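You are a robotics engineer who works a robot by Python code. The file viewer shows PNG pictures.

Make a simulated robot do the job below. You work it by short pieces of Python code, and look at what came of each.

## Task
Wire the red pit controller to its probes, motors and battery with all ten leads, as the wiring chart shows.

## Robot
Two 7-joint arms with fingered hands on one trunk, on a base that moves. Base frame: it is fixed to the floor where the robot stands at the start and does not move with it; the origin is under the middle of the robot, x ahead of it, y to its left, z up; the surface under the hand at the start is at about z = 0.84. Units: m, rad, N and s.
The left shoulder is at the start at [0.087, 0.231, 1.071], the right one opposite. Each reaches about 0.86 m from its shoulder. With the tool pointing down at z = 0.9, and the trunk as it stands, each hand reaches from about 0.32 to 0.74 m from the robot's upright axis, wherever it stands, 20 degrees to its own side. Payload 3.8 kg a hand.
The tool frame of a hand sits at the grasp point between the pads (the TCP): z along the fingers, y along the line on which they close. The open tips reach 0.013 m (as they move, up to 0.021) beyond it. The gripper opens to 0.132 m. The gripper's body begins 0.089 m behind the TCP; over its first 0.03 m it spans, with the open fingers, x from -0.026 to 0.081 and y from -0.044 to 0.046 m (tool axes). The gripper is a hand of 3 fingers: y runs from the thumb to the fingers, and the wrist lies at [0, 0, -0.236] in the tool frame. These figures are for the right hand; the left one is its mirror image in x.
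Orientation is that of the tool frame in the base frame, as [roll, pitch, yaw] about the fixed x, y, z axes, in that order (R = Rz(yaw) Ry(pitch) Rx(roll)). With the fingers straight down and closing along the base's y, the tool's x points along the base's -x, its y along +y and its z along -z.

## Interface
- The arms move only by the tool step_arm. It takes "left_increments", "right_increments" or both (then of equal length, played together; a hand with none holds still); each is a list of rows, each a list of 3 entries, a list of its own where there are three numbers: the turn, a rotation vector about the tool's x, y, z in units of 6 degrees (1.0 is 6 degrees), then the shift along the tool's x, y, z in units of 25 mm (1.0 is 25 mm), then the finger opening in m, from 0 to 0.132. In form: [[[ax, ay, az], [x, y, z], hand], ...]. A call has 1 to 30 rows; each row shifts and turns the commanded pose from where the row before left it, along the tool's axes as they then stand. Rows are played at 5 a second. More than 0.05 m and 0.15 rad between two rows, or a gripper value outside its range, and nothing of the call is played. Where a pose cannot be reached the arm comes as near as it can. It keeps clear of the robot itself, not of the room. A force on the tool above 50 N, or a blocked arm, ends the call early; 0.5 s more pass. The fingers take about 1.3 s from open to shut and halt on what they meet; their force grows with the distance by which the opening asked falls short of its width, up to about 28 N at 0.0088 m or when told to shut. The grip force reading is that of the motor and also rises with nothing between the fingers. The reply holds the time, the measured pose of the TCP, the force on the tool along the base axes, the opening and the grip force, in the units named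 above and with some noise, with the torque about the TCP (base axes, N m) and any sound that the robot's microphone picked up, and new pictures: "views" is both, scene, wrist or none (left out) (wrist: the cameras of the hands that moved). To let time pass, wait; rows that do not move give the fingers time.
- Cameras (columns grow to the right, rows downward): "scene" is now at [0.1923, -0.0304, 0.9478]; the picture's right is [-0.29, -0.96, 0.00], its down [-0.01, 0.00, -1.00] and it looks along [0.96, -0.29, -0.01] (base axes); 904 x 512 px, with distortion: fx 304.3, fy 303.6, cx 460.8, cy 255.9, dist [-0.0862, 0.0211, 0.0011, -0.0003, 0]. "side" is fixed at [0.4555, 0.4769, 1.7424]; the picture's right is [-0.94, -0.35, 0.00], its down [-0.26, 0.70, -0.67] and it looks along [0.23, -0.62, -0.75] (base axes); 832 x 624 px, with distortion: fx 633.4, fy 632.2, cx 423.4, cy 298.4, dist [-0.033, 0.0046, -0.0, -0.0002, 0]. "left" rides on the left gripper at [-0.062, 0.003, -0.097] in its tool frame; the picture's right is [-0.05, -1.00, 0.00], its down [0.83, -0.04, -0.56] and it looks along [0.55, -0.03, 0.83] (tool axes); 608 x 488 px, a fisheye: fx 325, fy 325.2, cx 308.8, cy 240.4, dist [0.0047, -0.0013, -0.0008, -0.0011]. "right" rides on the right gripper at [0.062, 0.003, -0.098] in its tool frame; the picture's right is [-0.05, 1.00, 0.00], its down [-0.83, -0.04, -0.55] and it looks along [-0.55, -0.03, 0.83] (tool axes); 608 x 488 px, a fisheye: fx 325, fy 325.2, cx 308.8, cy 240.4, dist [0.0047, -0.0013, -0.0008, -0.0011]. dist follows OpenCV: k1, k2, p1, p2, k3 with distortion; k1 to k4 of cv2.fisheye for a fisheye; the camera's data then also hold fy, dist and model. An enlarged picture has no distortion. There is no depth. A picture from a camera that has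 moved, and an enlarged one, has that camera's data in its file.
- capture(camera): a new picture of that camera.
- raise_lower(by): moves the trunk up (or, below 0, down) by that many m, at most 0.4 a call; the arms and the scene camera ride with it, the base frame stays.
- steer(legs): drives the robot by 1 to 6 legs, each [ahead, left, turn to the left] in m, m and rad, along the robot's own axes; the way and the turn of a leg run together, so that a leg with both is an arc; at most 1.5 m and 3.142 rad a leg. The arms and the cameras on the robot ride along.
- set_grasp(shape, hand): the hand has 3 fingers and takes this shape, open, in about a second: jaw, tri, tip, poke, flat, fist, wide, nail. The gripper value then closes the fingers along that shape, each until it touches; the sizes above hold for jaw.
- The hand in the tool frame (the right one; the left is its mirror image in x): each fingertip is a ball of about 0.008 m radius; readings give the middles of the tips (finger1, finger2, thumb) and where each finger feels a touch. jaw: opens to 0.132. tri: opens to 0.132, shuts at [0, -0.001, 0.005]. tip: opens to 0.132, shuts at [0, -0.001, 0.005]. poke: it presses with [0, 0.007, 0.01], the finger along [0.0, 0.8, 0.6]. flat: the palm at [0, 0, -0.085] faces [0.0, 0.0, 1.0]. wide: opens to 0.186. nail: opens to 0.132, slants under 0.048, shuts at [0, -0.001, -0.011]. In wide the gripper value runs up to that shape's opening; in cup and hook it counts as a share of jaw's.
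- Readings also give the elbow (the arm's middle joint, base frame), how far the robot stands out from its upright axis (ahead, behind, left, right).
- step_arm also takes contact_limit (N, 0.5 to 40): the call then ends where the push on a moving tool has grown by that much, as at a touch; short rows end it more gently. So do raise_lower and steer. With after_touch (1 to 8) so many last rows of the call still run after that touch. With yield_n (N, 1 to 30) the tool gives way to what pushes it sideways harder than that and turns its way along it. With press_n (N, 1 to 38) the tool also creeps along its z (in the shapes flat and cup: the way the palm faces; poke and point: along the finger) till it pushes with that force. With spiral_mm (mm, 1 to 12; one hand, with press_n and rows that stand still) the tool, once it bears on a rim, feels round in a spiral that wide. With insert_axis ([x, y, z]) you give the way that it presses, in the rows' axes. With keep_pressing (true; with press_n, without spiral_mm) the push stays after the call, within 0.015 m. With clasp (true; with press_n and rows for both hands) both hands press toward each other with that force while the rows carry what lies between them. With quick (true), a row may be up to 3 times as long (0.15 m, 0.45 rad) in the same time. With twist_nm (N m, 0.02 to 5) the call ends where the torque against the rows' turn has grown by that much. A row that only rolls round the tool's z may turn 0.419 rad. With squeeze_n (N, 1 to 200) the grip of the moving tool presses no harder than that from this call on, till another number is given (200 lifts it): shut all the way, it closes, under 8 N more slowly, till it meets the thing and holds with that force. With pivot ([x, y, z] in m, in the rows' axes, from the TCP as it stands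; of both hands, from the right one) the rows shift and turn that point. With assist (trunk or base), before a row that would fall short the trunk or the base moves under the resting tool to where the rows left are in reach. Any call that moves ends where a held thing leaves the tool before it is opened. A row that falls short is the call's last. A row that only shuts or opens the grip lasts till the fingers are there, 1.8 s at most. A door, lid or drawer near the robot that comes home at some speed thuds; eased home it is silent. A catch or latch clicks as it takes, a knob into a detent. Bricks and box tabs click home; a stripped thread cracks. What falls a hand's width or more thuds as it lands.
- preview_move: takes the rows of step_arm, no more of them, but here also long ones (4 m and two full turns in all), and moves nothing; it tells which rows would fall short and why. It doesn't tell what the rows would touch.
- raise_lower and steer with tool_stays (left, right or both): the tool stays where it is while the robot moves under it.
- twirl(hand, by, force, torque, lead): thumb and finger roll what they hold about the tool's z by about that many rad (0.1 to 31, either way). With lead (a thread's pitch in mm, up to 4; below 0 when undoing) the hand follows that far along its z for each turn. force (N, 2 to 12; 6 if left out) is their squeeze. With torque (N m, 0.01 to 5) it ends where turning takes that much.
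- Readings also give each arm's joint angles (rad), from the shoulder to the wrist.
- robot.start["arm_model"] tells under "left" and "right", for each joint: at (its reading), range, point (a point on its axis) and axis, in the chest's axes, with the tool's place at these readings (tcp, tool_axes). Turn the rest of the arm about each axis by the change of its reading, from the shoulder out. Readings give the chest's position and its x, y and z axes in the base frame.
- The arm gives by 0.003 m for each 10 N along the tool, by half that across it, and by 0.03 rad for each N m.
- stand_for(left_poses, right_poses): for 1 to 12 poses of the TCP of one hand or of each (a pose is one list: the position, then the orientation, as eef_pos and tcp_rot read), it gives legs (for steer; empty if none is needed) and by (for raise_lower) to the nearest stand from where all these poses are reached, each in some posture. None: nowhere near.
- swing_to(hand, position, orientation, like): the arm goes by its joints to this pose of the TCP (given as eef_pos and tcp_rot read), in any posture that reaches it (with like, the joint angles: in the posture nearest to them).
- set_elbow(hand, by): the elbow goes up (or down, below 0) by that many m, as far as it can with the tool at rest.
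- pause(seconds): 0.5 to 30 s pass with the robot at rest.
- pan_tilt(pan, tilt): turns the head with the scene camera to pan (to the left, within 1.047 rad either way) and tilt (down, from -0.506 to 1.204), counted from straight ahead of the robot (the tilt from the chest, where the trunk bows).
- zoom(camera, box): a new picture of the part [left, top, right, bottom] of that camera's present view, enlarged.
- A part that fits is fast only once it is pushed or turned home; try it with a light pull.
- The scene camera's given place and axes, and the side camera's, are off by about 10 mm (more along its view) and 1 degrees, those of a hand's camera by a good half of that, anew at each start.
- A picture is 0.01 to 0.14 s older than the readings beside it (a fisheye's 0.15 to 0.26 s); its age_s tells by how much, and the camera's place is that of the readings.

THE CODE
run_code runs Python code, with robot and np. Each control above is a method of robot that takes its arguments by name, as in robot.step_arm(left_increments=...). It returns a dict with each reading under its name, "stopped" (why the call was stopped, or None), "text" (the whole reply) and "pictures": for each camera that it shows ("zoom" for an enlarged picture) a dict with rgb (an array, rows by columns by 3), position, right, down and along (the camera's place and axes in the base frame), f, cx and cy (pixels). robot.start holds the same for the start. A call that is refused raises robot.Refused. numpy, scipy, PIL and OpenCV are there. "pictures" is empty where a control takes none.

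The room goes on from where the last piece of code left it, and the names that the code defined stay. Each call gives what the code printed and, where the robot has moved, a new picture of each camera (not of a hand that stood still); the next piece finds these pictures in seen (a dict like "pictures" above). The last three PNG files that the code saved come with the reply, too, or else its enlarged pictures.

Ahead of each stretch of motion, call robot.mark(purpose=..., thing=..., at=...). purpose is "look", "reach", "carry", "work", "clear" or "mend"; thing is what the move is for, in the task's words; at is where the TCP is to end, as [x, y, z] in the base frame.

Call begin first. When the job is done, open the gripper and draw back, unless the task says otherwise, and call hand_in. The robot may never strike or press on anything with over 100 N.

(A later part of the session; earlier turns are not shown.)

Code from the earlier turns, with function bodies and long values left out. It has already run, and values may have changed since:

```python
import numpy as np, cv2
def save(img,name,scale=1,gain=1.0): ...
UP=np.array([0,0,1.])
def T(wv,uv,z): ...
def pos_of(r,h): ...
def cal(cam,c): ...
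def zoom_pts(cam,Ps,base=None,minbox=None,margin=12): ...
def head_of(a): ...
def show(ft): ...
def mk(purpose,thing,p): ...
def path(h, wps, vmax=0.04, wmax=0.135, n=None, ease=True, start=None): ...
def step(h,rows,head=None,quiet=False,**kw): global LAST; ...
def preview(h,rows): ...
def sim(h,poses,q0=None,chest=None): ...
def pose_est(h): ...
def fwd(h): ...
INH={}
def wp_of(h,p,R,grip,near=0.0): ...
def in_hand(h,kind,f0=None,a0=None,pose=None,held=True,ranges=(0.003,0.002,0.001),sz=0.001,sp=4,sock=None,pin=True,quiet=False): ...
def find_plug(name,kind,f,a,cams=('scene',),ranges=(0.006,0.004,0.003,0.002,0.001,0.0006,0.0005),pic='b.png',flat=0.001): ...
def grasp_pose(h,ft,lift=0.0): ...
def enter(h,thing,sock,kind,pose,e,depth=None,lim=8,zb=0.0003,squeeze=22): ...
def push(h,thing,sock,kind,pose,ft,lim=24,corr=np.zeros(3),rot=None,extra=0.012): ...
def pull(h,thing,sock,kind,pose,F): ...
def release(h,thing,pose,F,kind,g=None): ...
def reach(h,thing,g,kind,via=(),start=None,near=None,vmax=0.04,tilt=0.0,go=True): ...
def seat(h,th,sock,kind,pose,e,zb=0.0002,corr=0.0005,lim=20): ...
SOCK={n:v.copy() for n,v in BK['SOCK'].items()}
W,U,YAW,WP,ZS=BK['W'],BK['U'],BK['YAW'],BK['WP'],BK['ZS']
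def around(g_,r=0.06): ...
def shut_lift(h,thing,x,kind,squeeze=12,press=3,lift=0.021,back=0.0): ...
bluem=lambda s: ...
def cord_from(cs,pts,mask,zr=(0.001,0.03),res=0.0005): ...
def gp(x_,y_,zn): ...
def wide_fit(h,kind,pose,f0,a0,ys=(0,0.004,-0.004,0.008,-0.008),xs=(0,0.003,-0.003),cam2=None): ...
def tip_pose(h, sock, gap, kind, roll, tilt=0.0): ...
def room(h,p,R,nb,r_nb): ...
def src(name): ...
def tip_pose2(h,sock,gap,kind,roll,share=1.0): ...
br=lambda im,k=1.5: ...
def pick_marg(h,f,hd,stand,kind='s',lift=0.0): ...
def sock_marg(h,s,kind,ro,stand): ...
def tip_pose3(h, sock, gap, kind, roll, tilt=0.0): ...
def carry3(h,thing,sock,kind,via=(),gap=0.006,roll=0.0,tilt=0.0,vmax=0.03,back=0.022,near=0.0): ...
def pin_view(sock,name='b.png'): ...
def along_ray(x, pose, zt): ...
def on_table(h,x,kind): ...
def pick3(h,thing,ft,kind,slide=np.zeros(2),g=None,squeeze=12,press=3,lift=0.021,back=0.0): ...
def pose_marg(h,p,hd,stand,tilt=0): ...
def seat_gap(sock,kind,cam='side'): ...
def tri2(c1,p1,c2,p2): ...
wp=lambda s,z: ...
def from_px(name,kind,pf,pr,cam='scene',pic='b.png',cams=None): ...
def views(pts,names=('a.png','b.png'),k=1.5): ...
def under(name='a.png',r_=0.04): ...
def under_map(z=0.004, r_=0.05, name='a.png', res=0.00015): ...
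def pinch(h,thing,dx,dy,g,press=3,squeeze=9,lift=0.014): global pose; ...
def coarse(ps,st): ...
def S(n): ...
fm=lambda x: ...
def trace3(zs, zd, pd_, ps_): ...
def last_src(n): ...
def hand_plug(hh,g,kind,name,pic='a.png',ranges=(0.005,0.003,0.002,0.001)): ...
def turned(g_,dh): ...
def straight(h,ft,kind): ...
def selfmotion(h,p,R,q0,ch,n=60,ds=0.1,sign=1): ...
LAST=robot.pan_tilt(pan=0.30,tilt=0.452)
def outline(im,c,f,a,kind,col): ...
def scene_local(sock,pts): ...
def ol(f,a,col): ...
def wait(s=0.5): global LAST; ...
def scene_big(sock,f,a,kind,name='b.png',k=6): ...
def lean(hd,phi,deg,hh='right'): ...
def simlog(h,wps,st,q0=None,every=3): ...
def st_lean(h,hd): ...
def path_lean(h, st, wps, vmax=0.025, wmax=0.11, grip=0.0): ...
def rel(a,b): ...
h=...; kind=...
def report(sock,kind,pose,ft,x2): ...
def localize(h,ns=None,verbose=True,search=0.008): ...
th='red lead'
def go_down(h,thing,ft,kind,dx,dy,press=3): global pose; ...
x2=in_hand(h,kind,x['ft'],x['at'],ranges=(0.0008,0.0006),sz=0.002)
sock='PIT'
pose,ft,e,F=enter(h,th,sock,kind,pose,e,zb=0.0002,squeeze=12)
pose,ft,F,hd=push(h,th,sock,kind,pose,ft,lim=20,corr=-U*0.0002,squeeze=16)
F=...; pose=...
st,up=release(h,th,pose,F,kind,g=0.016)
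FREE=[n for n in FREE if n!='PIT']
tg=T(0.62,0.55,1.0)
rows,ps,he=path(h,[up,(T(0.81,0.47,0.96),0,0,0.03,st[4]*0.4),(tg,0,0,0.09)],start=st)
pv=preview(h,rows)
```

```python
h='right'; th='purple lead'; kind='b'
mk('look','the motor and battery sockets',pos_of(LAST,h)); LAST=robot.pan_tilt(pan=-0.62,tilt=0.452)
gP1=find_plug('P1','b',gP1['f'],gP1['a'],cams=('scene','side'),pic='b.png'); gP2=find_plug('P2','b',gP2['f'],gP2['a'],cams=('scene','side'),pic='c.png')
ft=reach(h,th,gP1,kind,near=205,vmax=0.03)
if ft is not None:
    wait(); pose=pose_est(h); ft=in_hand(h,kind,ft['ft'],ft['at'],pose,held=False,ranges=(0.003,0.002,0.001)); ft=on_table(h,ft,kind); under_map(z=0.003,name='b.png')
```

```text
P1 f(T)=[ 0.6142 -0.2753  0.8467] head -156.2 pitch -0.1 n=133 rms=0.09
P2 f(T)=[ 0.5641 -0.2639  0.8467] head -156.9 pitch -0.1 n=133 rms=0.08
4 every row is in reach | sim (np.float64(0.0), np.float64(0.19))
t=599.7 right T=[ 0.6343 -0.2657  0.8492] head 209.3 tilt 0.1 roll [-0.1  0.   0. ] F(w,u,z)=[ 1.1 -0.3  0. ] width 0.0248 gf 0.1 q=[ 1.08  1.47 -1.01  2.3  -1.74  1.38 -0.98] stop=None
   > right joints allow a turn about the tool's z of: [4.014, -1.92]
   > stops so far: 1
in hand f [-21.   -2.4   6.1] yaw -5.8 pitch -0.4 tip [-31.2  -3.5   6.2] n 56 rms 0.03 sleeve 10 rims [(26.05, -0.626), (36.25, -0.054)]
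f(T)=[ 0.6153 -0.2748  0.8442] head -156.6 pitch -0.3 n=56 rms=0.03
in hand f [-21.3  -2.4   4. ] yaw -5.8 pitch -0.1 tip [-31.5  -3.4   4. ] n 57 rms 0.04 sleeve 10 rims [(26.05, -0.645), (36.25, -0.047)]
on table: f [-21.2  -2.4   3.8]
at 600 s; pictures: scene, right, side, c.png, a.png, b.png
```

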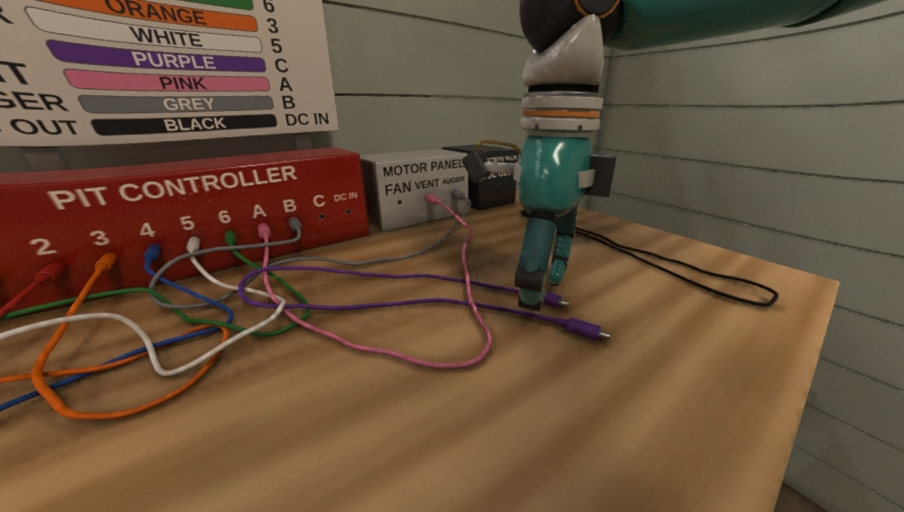

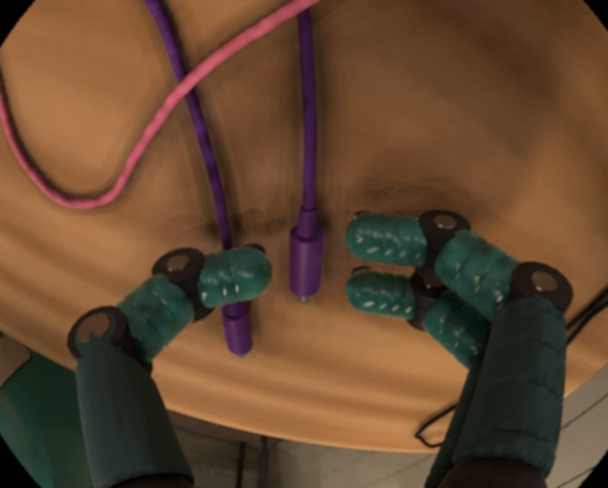

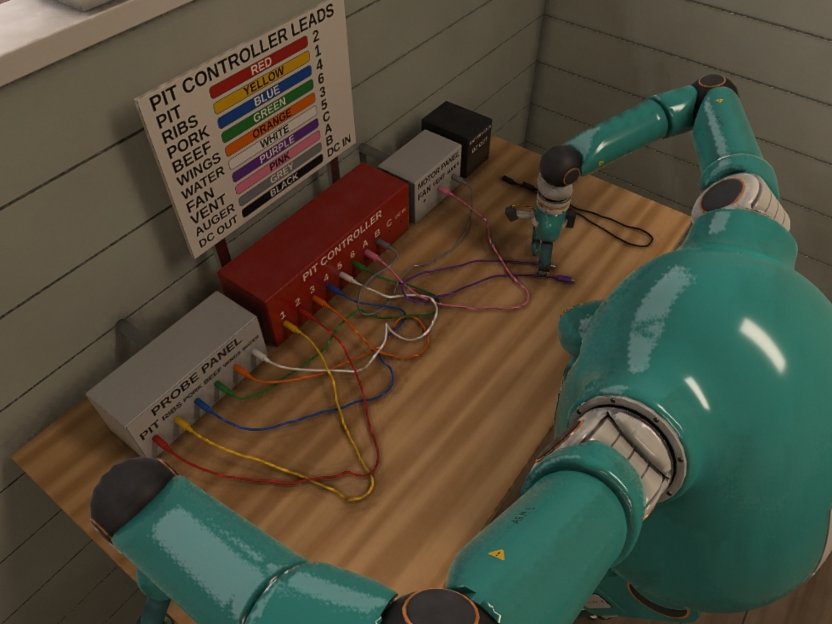

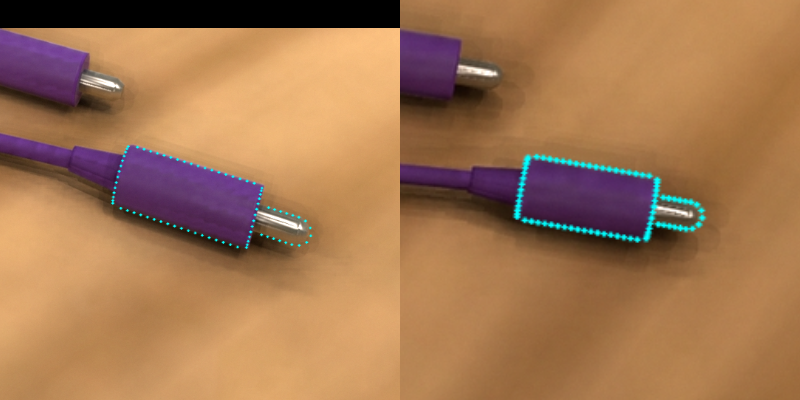

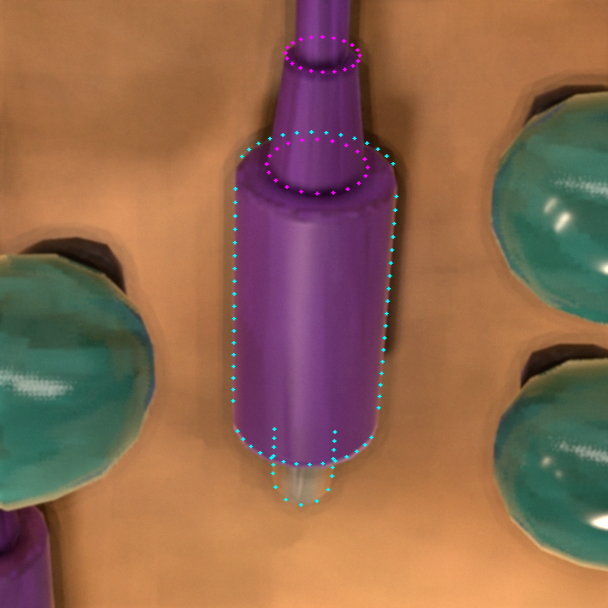

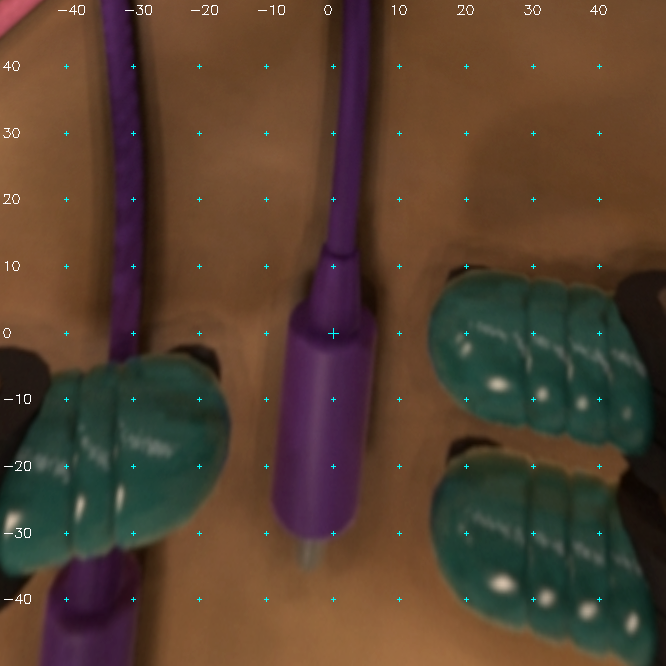

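```python
x=pick3(h,th,ft,kind,g=0.0205,press=3.5); print(x['ok'],show(x))
```

```text
down T [ 0.6342 -0.2673  0.8375] F [ 0.4 -0.4  4.5] [[0.0121, 0.0163, -0.0028], [-0.0108, 0.0167, -0.0027], [0.0002, -0.0184, -0.0032]] None
in hand f [-21.5  -3.2  -9.8] yaw -6.0 pitch -0.0 tip [-31.7  -4.3  -9.8] n 54 rms 0.05 sleeve 10 rims [(26.0, -0.529), (36.25, -0.045)]
ahead of the grip point by -0.3 mm
shut: width 0.0064 gf 12.2 [[0.0112, 0.0041, -0.0099], [-0.0107, 0.0057, -0.0084], [-0.0015, -0.0068, -0.0116]]
lifted: width 0.0059 gf 11.7 F [-0.4  0.7  0. ]
in hand f [-22.7  -2.6  -8.4] yaw -5.8 pitch 0.5 n 24 rms 0.04
True f(T)=[ 0.6141 -0.2753  0.8647] head -156.6 pitch 0.6 n=24 rms=0.04
at 604 s; pictures: scene, right, side, a.png
```

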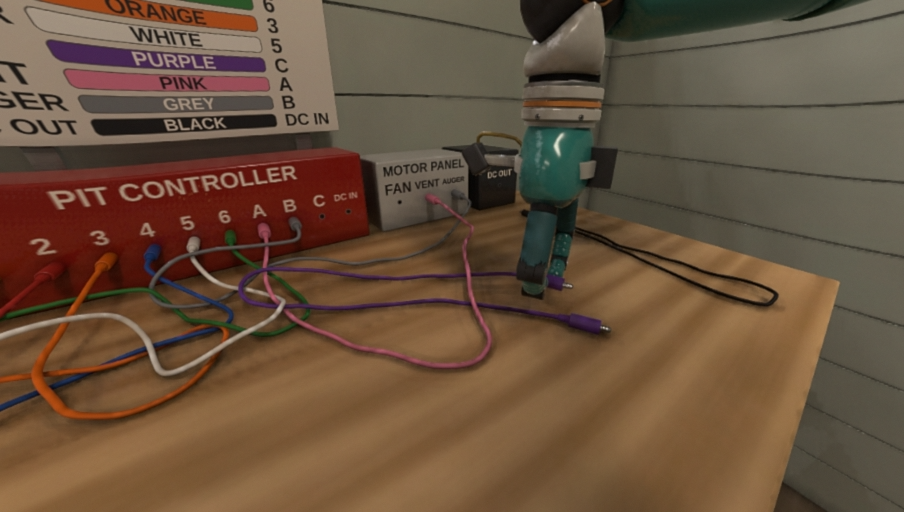

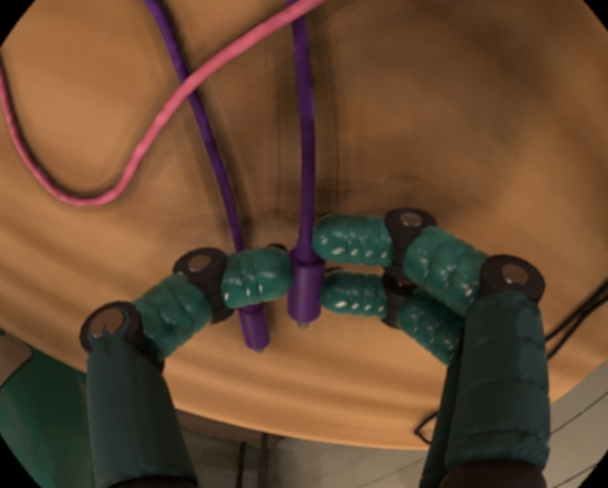

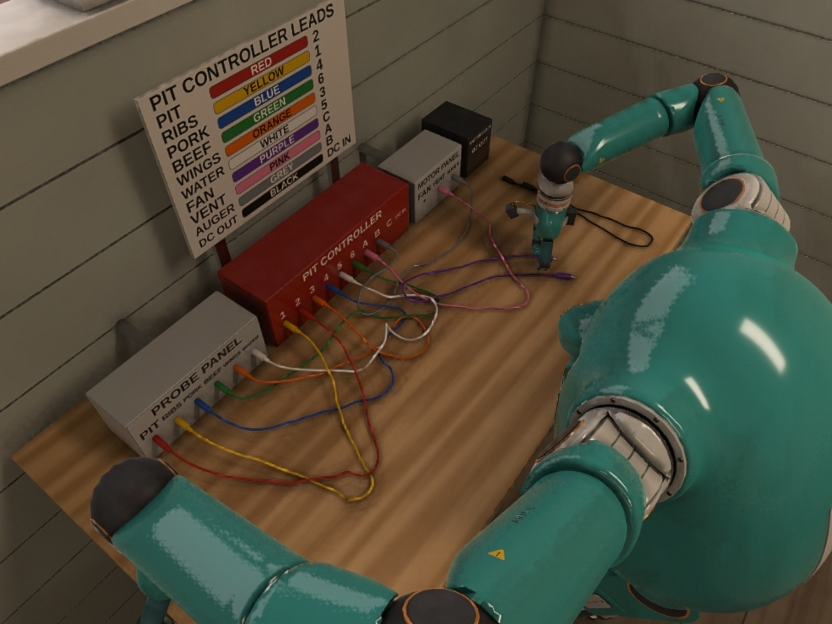

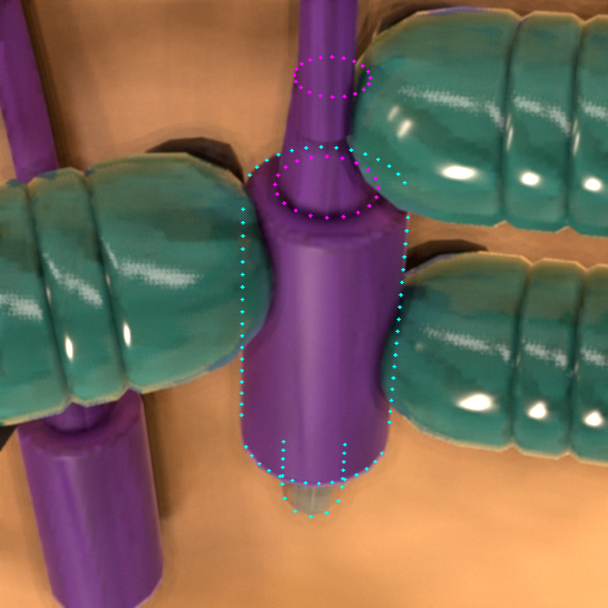

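```python
x2=in_hand(h,kind,x['ft'],x['at'],ranges=(0.0008,0.0006),sz=0.002); INH[h]=(x2['ft'],x2['at']); sock='FAN'
for rl in (0,-4,-6): print(rl,room(h,*tip_pose3(h,sock,-0.0102,kind,rl),'VENT',0.0065))
roll=-4.0
p_,R_=tip_pose3(h,sock,0.007,kind,roll,0.0); e_=wp_of(h,p_,R_,0.0); print(e_[1:])
via=[(T(0.655,-0.265,0.94),190,0,0.0),(T(0.715,-0.25,1.02),105,0,0.0),(T(0.79,-0.245,0.97),25,0,0.0,e_[4]*0.7)]
out=carry3(h,th,sock,kind,via=via,roll=roll,tilt=0.0,gap=0.007,vmax=0.035)
if out:
    pose,ft,e=out; report(sock,kind,pose,ft,x2)
```

```text
in hand f [-22.9  -2.6  -8.2] yaw -5.7 pitch 0.7 tip [-33.   -3.7  -8.3] n 23 rms 0.04 sleeve 5 rims [(26.2, -0.568)]
0 [np.float64(73.1), np.float64(63.4), np.float64(67.8), np.float64(3.7), np.float64(13.8)]
-4 [np.float64(73.5), np.float64(63.6), np.float64(68.2), np.float64(5.5), np.float64(14.6)]
-6 [np.float64(73.7), np.float64(63.8), np.float64(68.4), np.float64(6.5), np.float64(15.2)]
(np.float64(5.713826830792367), np.float64(-0.3988813193853346), 0.0, array([ 0.0695, -0.    ,  0.0005]))
29 every row is in reach | sim (np.float64(0.0), np.float64(0.22))
t=610.3 right T=[ 0.8695 -0.25    0.8774] head 5.7 tilt -0.5 roll [ 3.7 -0.   0. ] F(w,u,z)=[-0.2 -0.4 -0.6] width 0.0058 gf 11.5 q=[ 1.5   0.95 -1.14  1.28 -1.71  1.57  2.11] stop=None
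   > right_touch: [[0.0109, 0.0027, -0.0102], [-0.0112, 0.0052, -0.0084], [-0.0009, -0.0075, -0.011]]
   > right joints allow a turn about the tool's z of: [0.873, -5.061]
   > stops so far: 1
t=610.8 right T=[ 0.8694 -0.2502  0.8775] head 5.7 tilt -0.3 roll [ 3.7 -0.   0. ] F(w,u,z)=[-0.3 -0.2 -0.2] width 0.0058 gf 12.0 q=[ 1.5   0.95 -1.14  1.28 -1.71  1.56  2.11] stop=None
   > left_mean force: [0.32, -0.26, 0.28]
   > right_mean force: [-0.26, -0.15, 0.35]
   > right_touch: [[0.0106, 0.0029, -0.0096], [-0.0111, 0.0051, -0.0087], [-0.0015, -0.0069, -0.0112]]
   > right joints allow a turn about the tool's z of: [0.873, -5.061]
   > stops so far: 1
localize ['FAN'] shift [0.9 0.1 1.2] res 0.0
in hand f [-22.   -2.3  -8.7] yaw -5.2 pitch -0.2 tip [-32.1  -3.2  -8.7] n 23 rms 0.04 sleeve 5 rims [(26.0, -0.519), (36.25, -0.032)]
tip - socket (w,u,z) mm [-6.6 -0.3  1.7] face gap 16.8 head 0.6 pitch -0.2
with the table fit [-5.6 -0.7  1.3]
scene off [-2.2 -0.6] px per mm (w,u,z) [[-10.3, -5.0], [-20.8, 3.7], [-1.9, -22.4]]
at 611 s; pictures: scene, right, side, a.png, b.png
```

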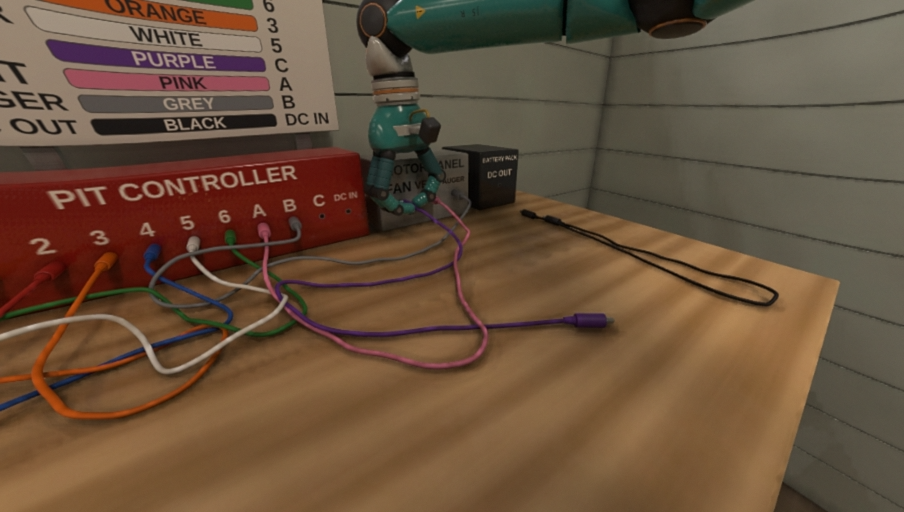

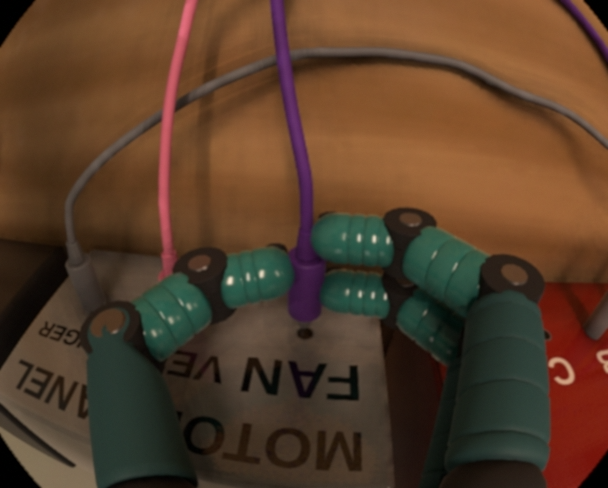

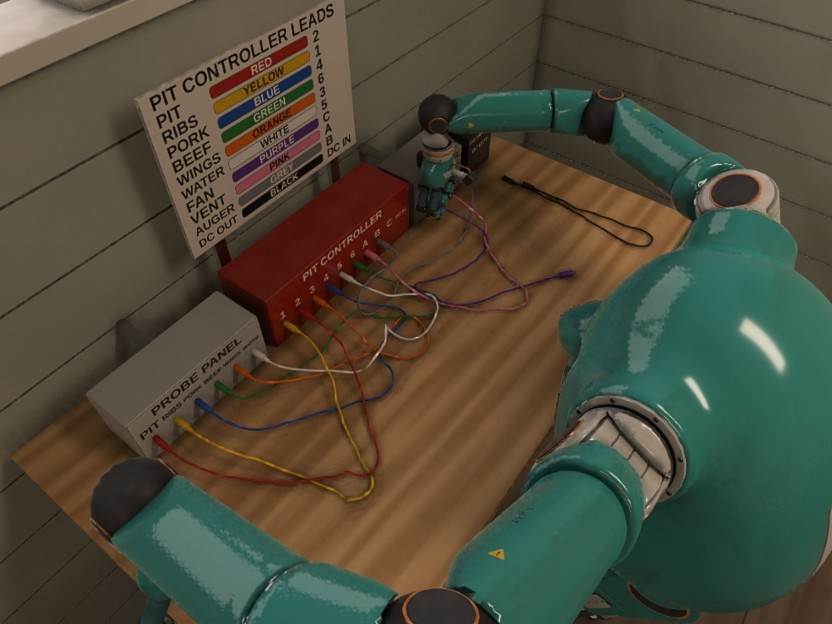

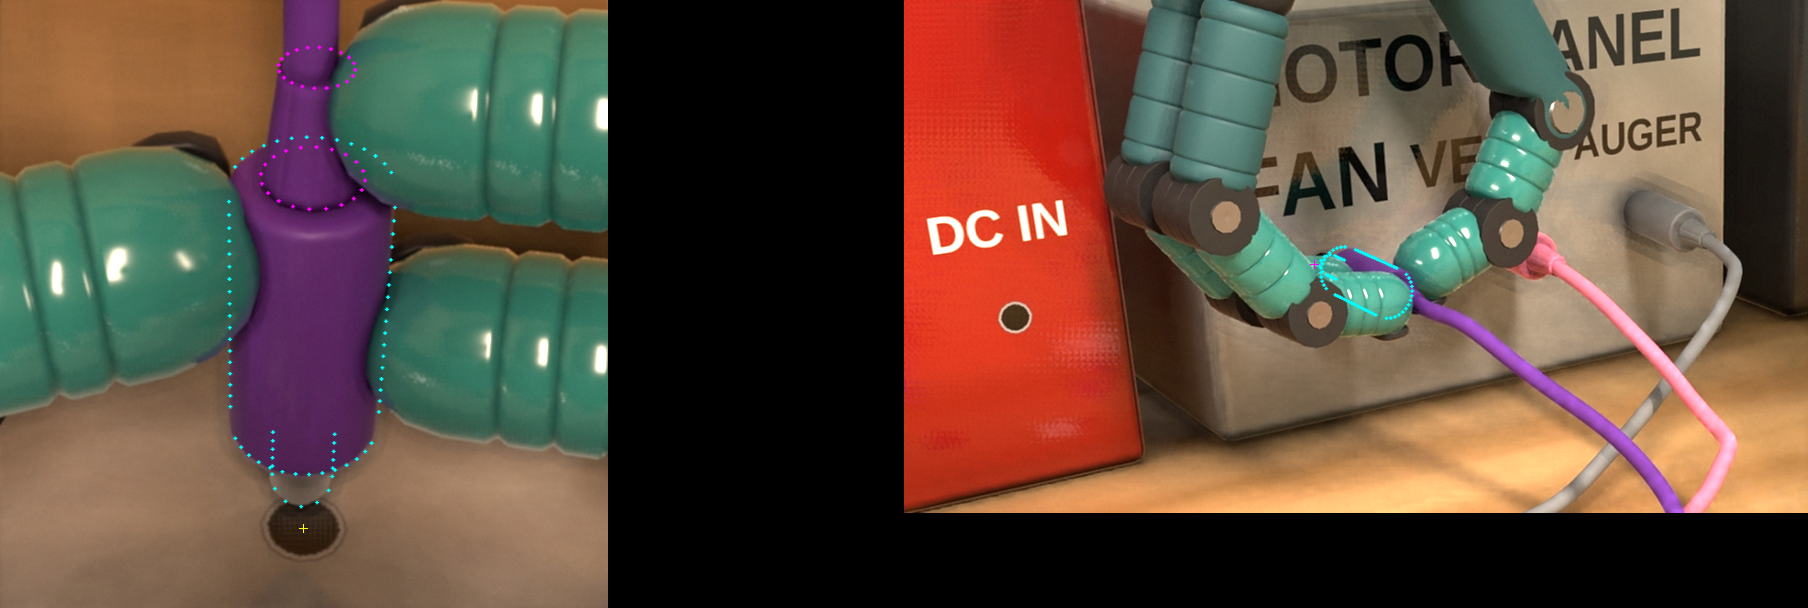

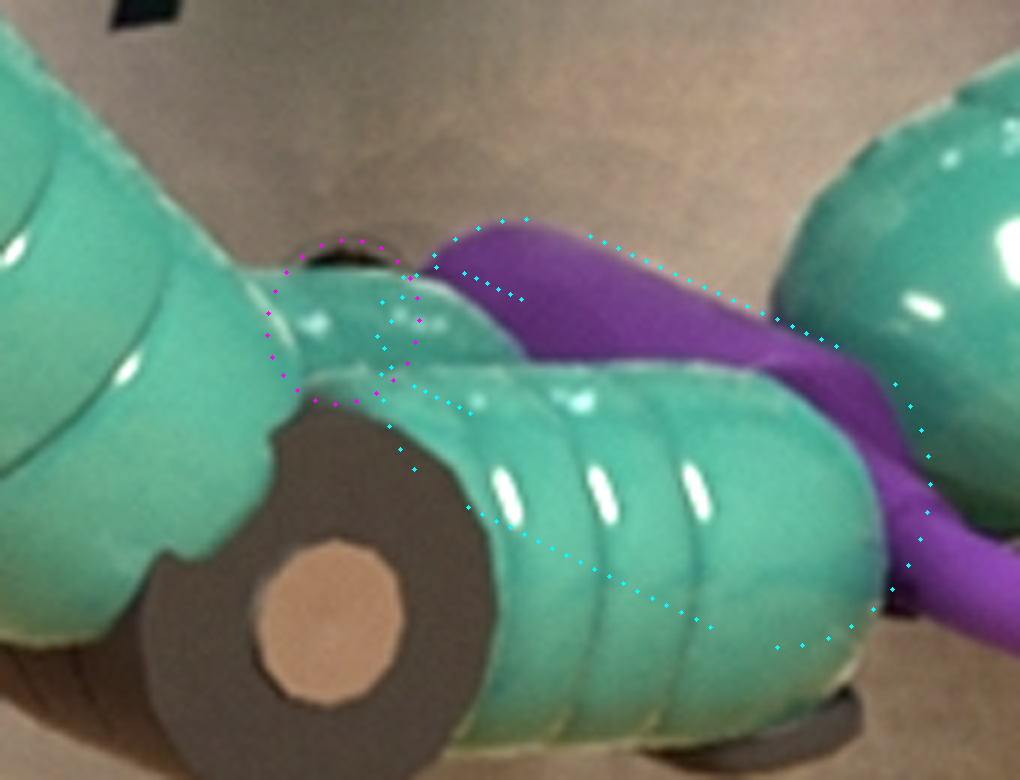

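```python
e=np.array([-0.0061,-0.0004,0.0014])
ok,pose,ft,F=seat(h,th,sock,kind,pose,e)
```

```text
entered: F [-4.4 -0.3  0.2] tq [ 0.   -0.07  0.  ] gf 21.7 [] 
localize ['C'] shift [ 1.6 -0.9  0.6] res 0.0
in hand f [-22.4  -1.9  -8.3] yaw -4.5 pitch 0.7 tip [-32.5  -2.7  -8.4] n 17 rms 0.04 sleeve 5 rims [(26.0, -0.521), (36.25, -0.03)]
tip - socket (w,u,z) mm [ 3.7 -0.3  0.2] face gap 6.5 head 1.2 pitch 0.6
pushed: F [-8.3 -1.3  3.2] tq [ 0.01 -0.06 -0.08] gf 21.8 ['heard: snap'] stopped in row 10 (right hand): the force on the tool change [[0.0114, 0.0037, -0.0095], [-0.011, 0.0049, -0.0099], [-0.0014, -0.0073, -0.0116]]
localize ['C'] shift [ 1.9 -1.1  0.4] res 0.0
in hand f [-20.9  -1.4  -8.6] yaw 7.6 pitch 1.5 tip [-31.   -0.   -8.8] n 11 rms 0.09 sleeve 3 rims []
tip - socket (w,u,z) mm [9.7 2.  0.1] face gap 0.2 head 13.3 pitch 0.1
pull F [ 5.2 -1.4  1.9] gap -0.0 []
HOLDS
at 617 s; pictures: scene, right, side, a.png
```

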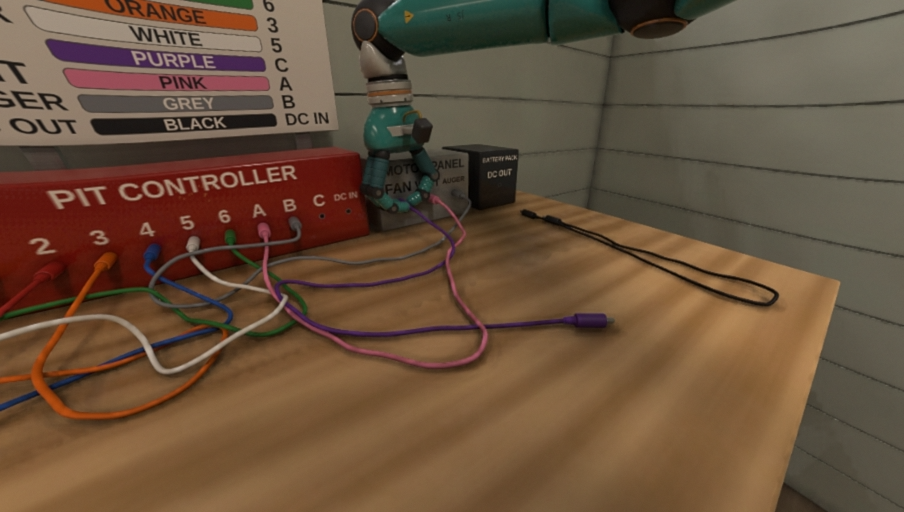

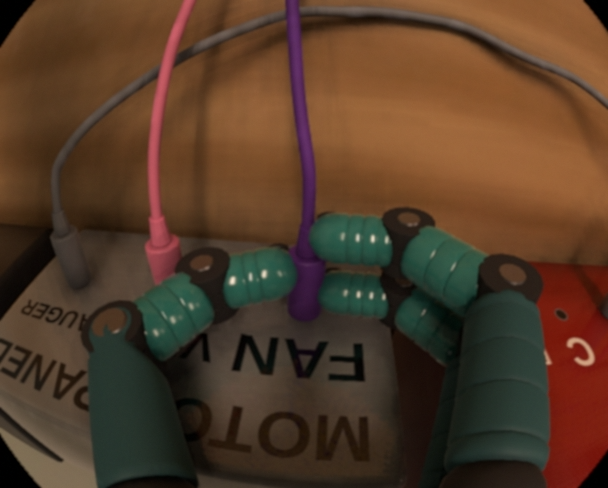

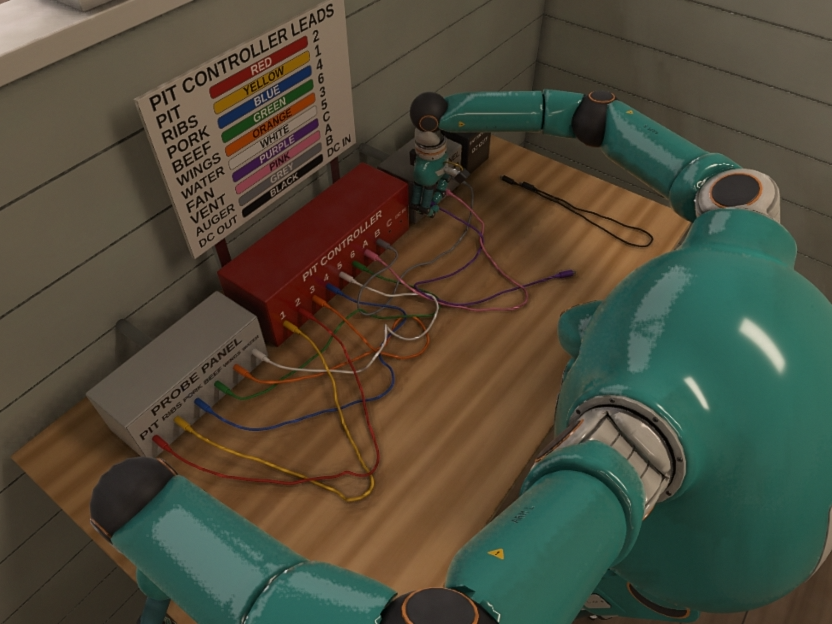

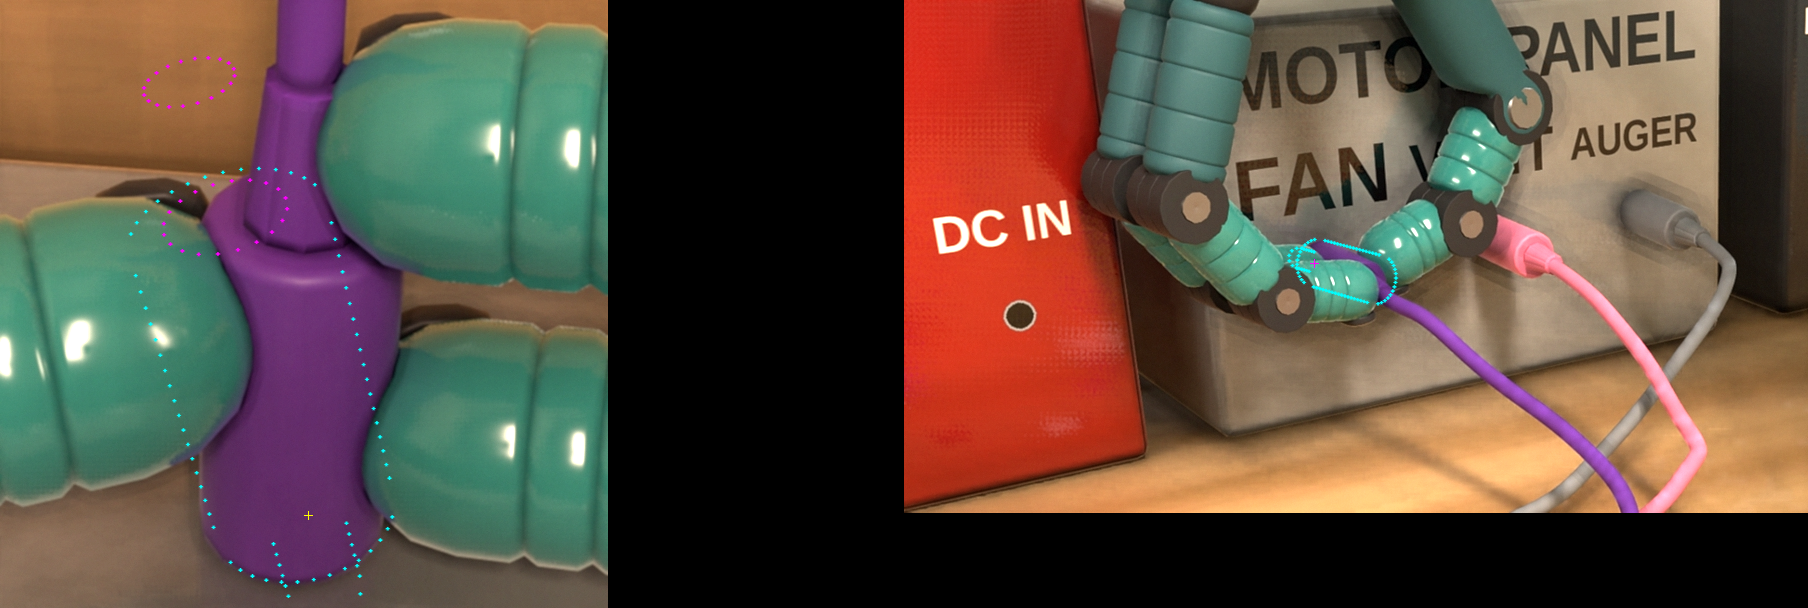

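```python
gP2=from_px('P2','b',(606,321),(576,319),cam='scene',pic='b.png',cams=('scene','side'))
hdp=head_of(gP2['a'])[0]%360; print(hdp,pick_marg(h,gP2['f'],hdp,(0.289,0.017,0),'b'))
st,up=release(h,th,pose,F,kind,g=0.018); FREE=[n for n in FREE if n!='FAN']
pg,_=grasp_pose(h,gP2,0.0)
ft=reach(h,th,gP2,kind,via=[up,(T(0.81,-0.25,0.95),20,0,0.024),(T(0.70,-0.26,0.96),120,0,0.024),(pg+UP*0.06+W*0.01,hdp-15,0,0.024)],start=st,near=hdp)
if ft is not None:
    wait(); pose=pose_est(h); ft=in_hand(h,kind,ft['ft'],ft['at'],pose,held=False,ranges=(0.003,0.002,0.001)); ft=on_table(h,ft,kind); print(seat_gap('FAN','b')[:3],seat_gap('VENT','b')[:3])
```

```text
P2 f(T)=[ 0.5716 -0.2832  0.8465] head -127.5 pitch -0.1 n=126 rms=0.09
232.52030563539205 0.06
released, width 0.0171 [] None
33 every row is in reach | sim (np.float64(0.0), np.float64(0.02))
t=624.0 right T=[ 0.5911 -0.2662  0.8937] head 224.2 tilt 0.3 roll [ 0.  0. -0.] F(w,u,z)=[ 0.2 -0.3  0.3] width 0.0230 gf 0.2 q=[ 1.12  1.61 -0.96  2.47 -1.62  1.39 -1.17] stop=None
   > right joints allow a turn about the tool's z of: [4.189, -1.745]
   > stops so far: 1
t=625.0 right T=[ 0.5854 -0.2666  0.8521] head 237.9 tilt 0.2 roll [-0.  0.  0.] F(w,u,z)=[-0.4 -0.4 -0.6] width 0.0231 gf 0.0 q=[ 1.03  1.56 -1.02  2.46 -1.78  1.34 -1.38] stop=None
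   > right joints allow a turn about the tool's z of: [4.363, -1.571]
   > stops so far: 1
in hand f [-20.3  -2.7   5.6] yaw -6.1 pitch -0.6 tip [-30.4  -3.7   5.7] n 57 rms 0.03 sleeve 10 rims [(26.05, -0.523), (36.25, -0.053)]
f(T)=[ 0.5725 -0.282   0.8457] head -128.2 pitch -0.4 n=57 rms=0.03
in hand f [-20.6  -2.9   4.7] yaw -6.0 pitch -0.5 tip [-30.8  -4.    4.8] n 57 rms 0.03 sleeve 10 rims [(26.0, -0.521), (36.25, -0.045)]
on table: f [-20.9  -2.9   5. ]
(array([-2.5, -0.2, -0.1]), 0.1, 50) (array([-2.4, -0.1, -0. ]), 0.05, 49)
at 626 s; pictures: scene, right, side, b.png, a.png
```

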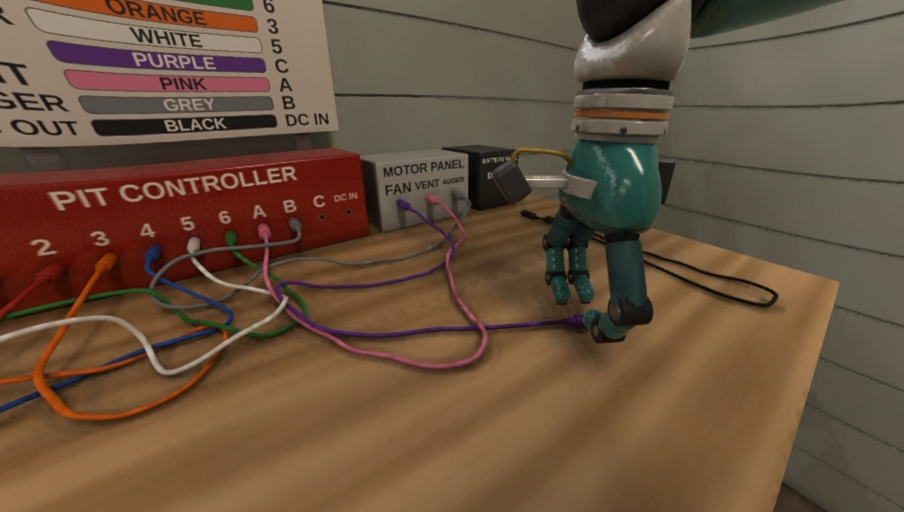

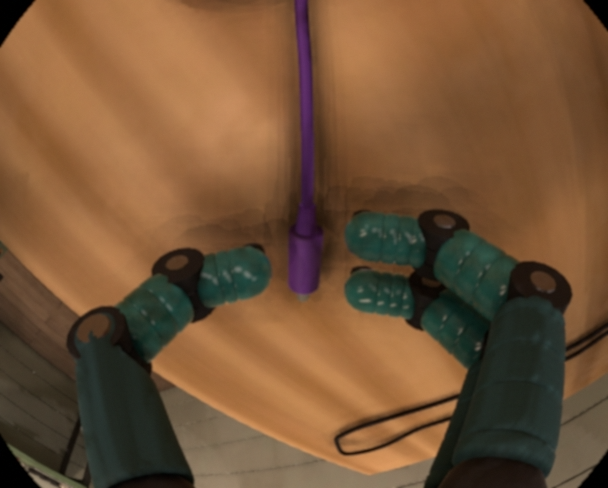

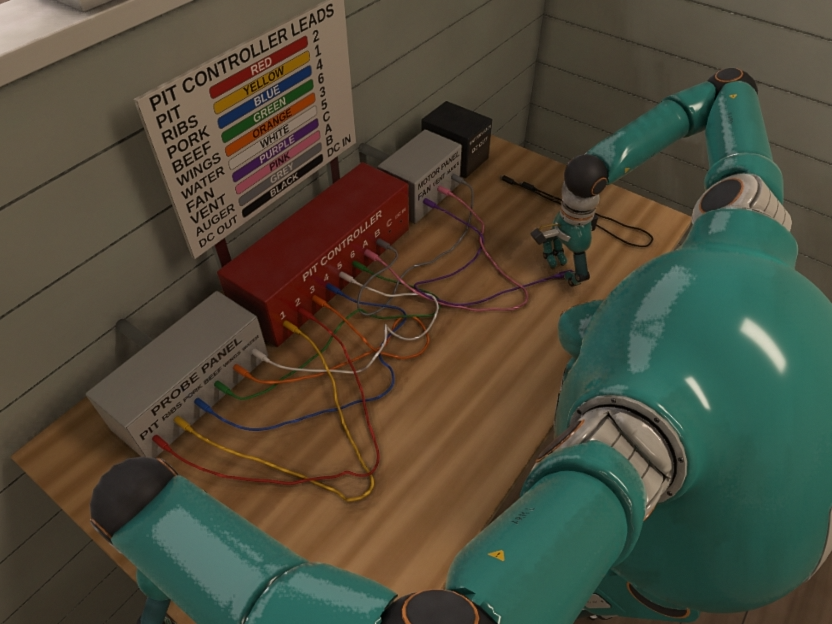

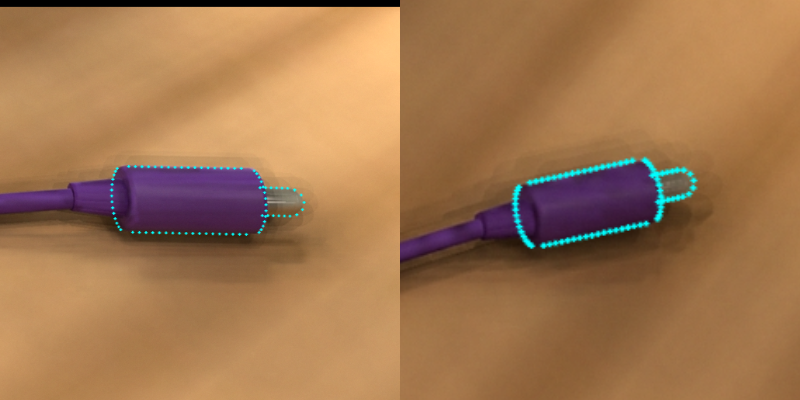

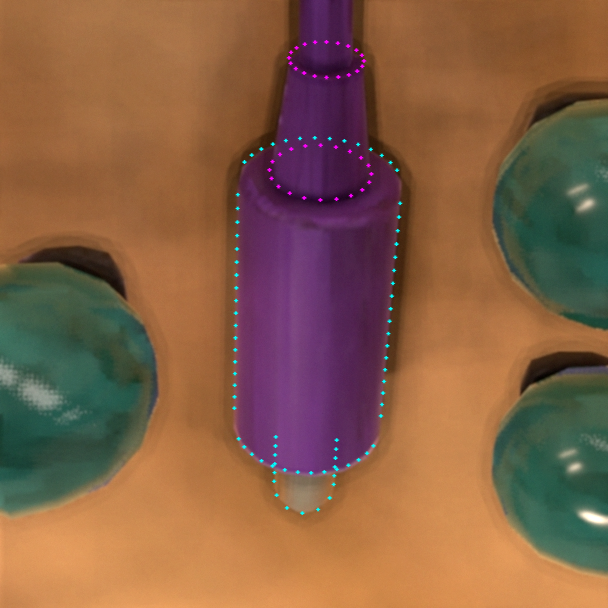

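```python
x=pick3(h,th,ft,kind,press=3.5); print(x['ok'],show(x))
x2=in_hand(h,kind,x['ft'],x['at'],ranges=(0.0008,0.0006),sz=0.002); INH[h]=(x2['ft'],x2['at']); sock='C'
for rl in (12,14,16): print(rl,room(h,*tip_pose3(h,sock,-0.0102,kind,rl),'B',0.0065))
z=cal('scene',zoom_pts('scene',[T(0.6,-0.2,0.84),T(0.91,-0.25,0.9),T(0.7,0.0,0.84),T(0.91,0.0,0.9)])); save(br(z['rgb'],1.4),'b.png')
z=cal('side',zoom_pts('side',[T(0.6,-0.2,0.84),T(0.91,-0.25,0.9),T(0.7,0.0,0.84),T(0.91,0.0,0.9)])); save(br(z['rgb'],1.4),'c.png')
```

```text
down T [ 0.5852 -0.2653  0.8362] F [-0.9 -0.7  3.4] [[0.0123, 0.0165, -0.0033], [-0.0099, 0.0167, -0.0032], [-0.0001, -0.0212, -0.003]] None
in hand f [-21.7  -3.4 -10.1] yaw -6.0 pitch -0.6 tip [-31.8  -4.5 -10. ] n 55 rms 0.04 sleeve 10 rims [(26.0, -0.5), (36.25, -0.047)]
ahead of the grip point by 0.2 mm
shut: width 0.0087 gf 11.5 [[0.0112, 0.0063, -0.0075], [-0.0113, 0.0068, -0.0074], [-0.0005, -0.0098, -0.0076]]
lifted: width 0.0071 gf 12.4 F [-0.5 -0.2  0.3]
in hand f [-23.9  -2.7  -8.8] yaw -5.0 pitch 0.6 n 24 rms 0.03
True f(T)=[ 0.5702 -0.2847  0.8647] head -127.2 pitch 0.7 n=24 rms=0.03
in hand f [-24.   -2.7  -8.5] yaw -5.1 pitch 0.6 tip [-34.1  -3.6  -8.7] n 24 rms 0.05 sleeve 5 rims [(26.15, -0.473)]
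12 [np.float64(3.1), np.float64(3.6), np.float64(4.0), np.float64(57.4), np.float64(47.7)]
14 [np.float64(4.3), np.float64(4.5), np.float64(5.2), np.float64(57.5), np.float64(47.7)]
16 [np.float64(5.6), np.float64(5.4), np.float64(6.3), np.float64(57.5), np.float64(47.7)]
at 629 s; pictures: scene, right, side, a.png, b.png, c.png
```

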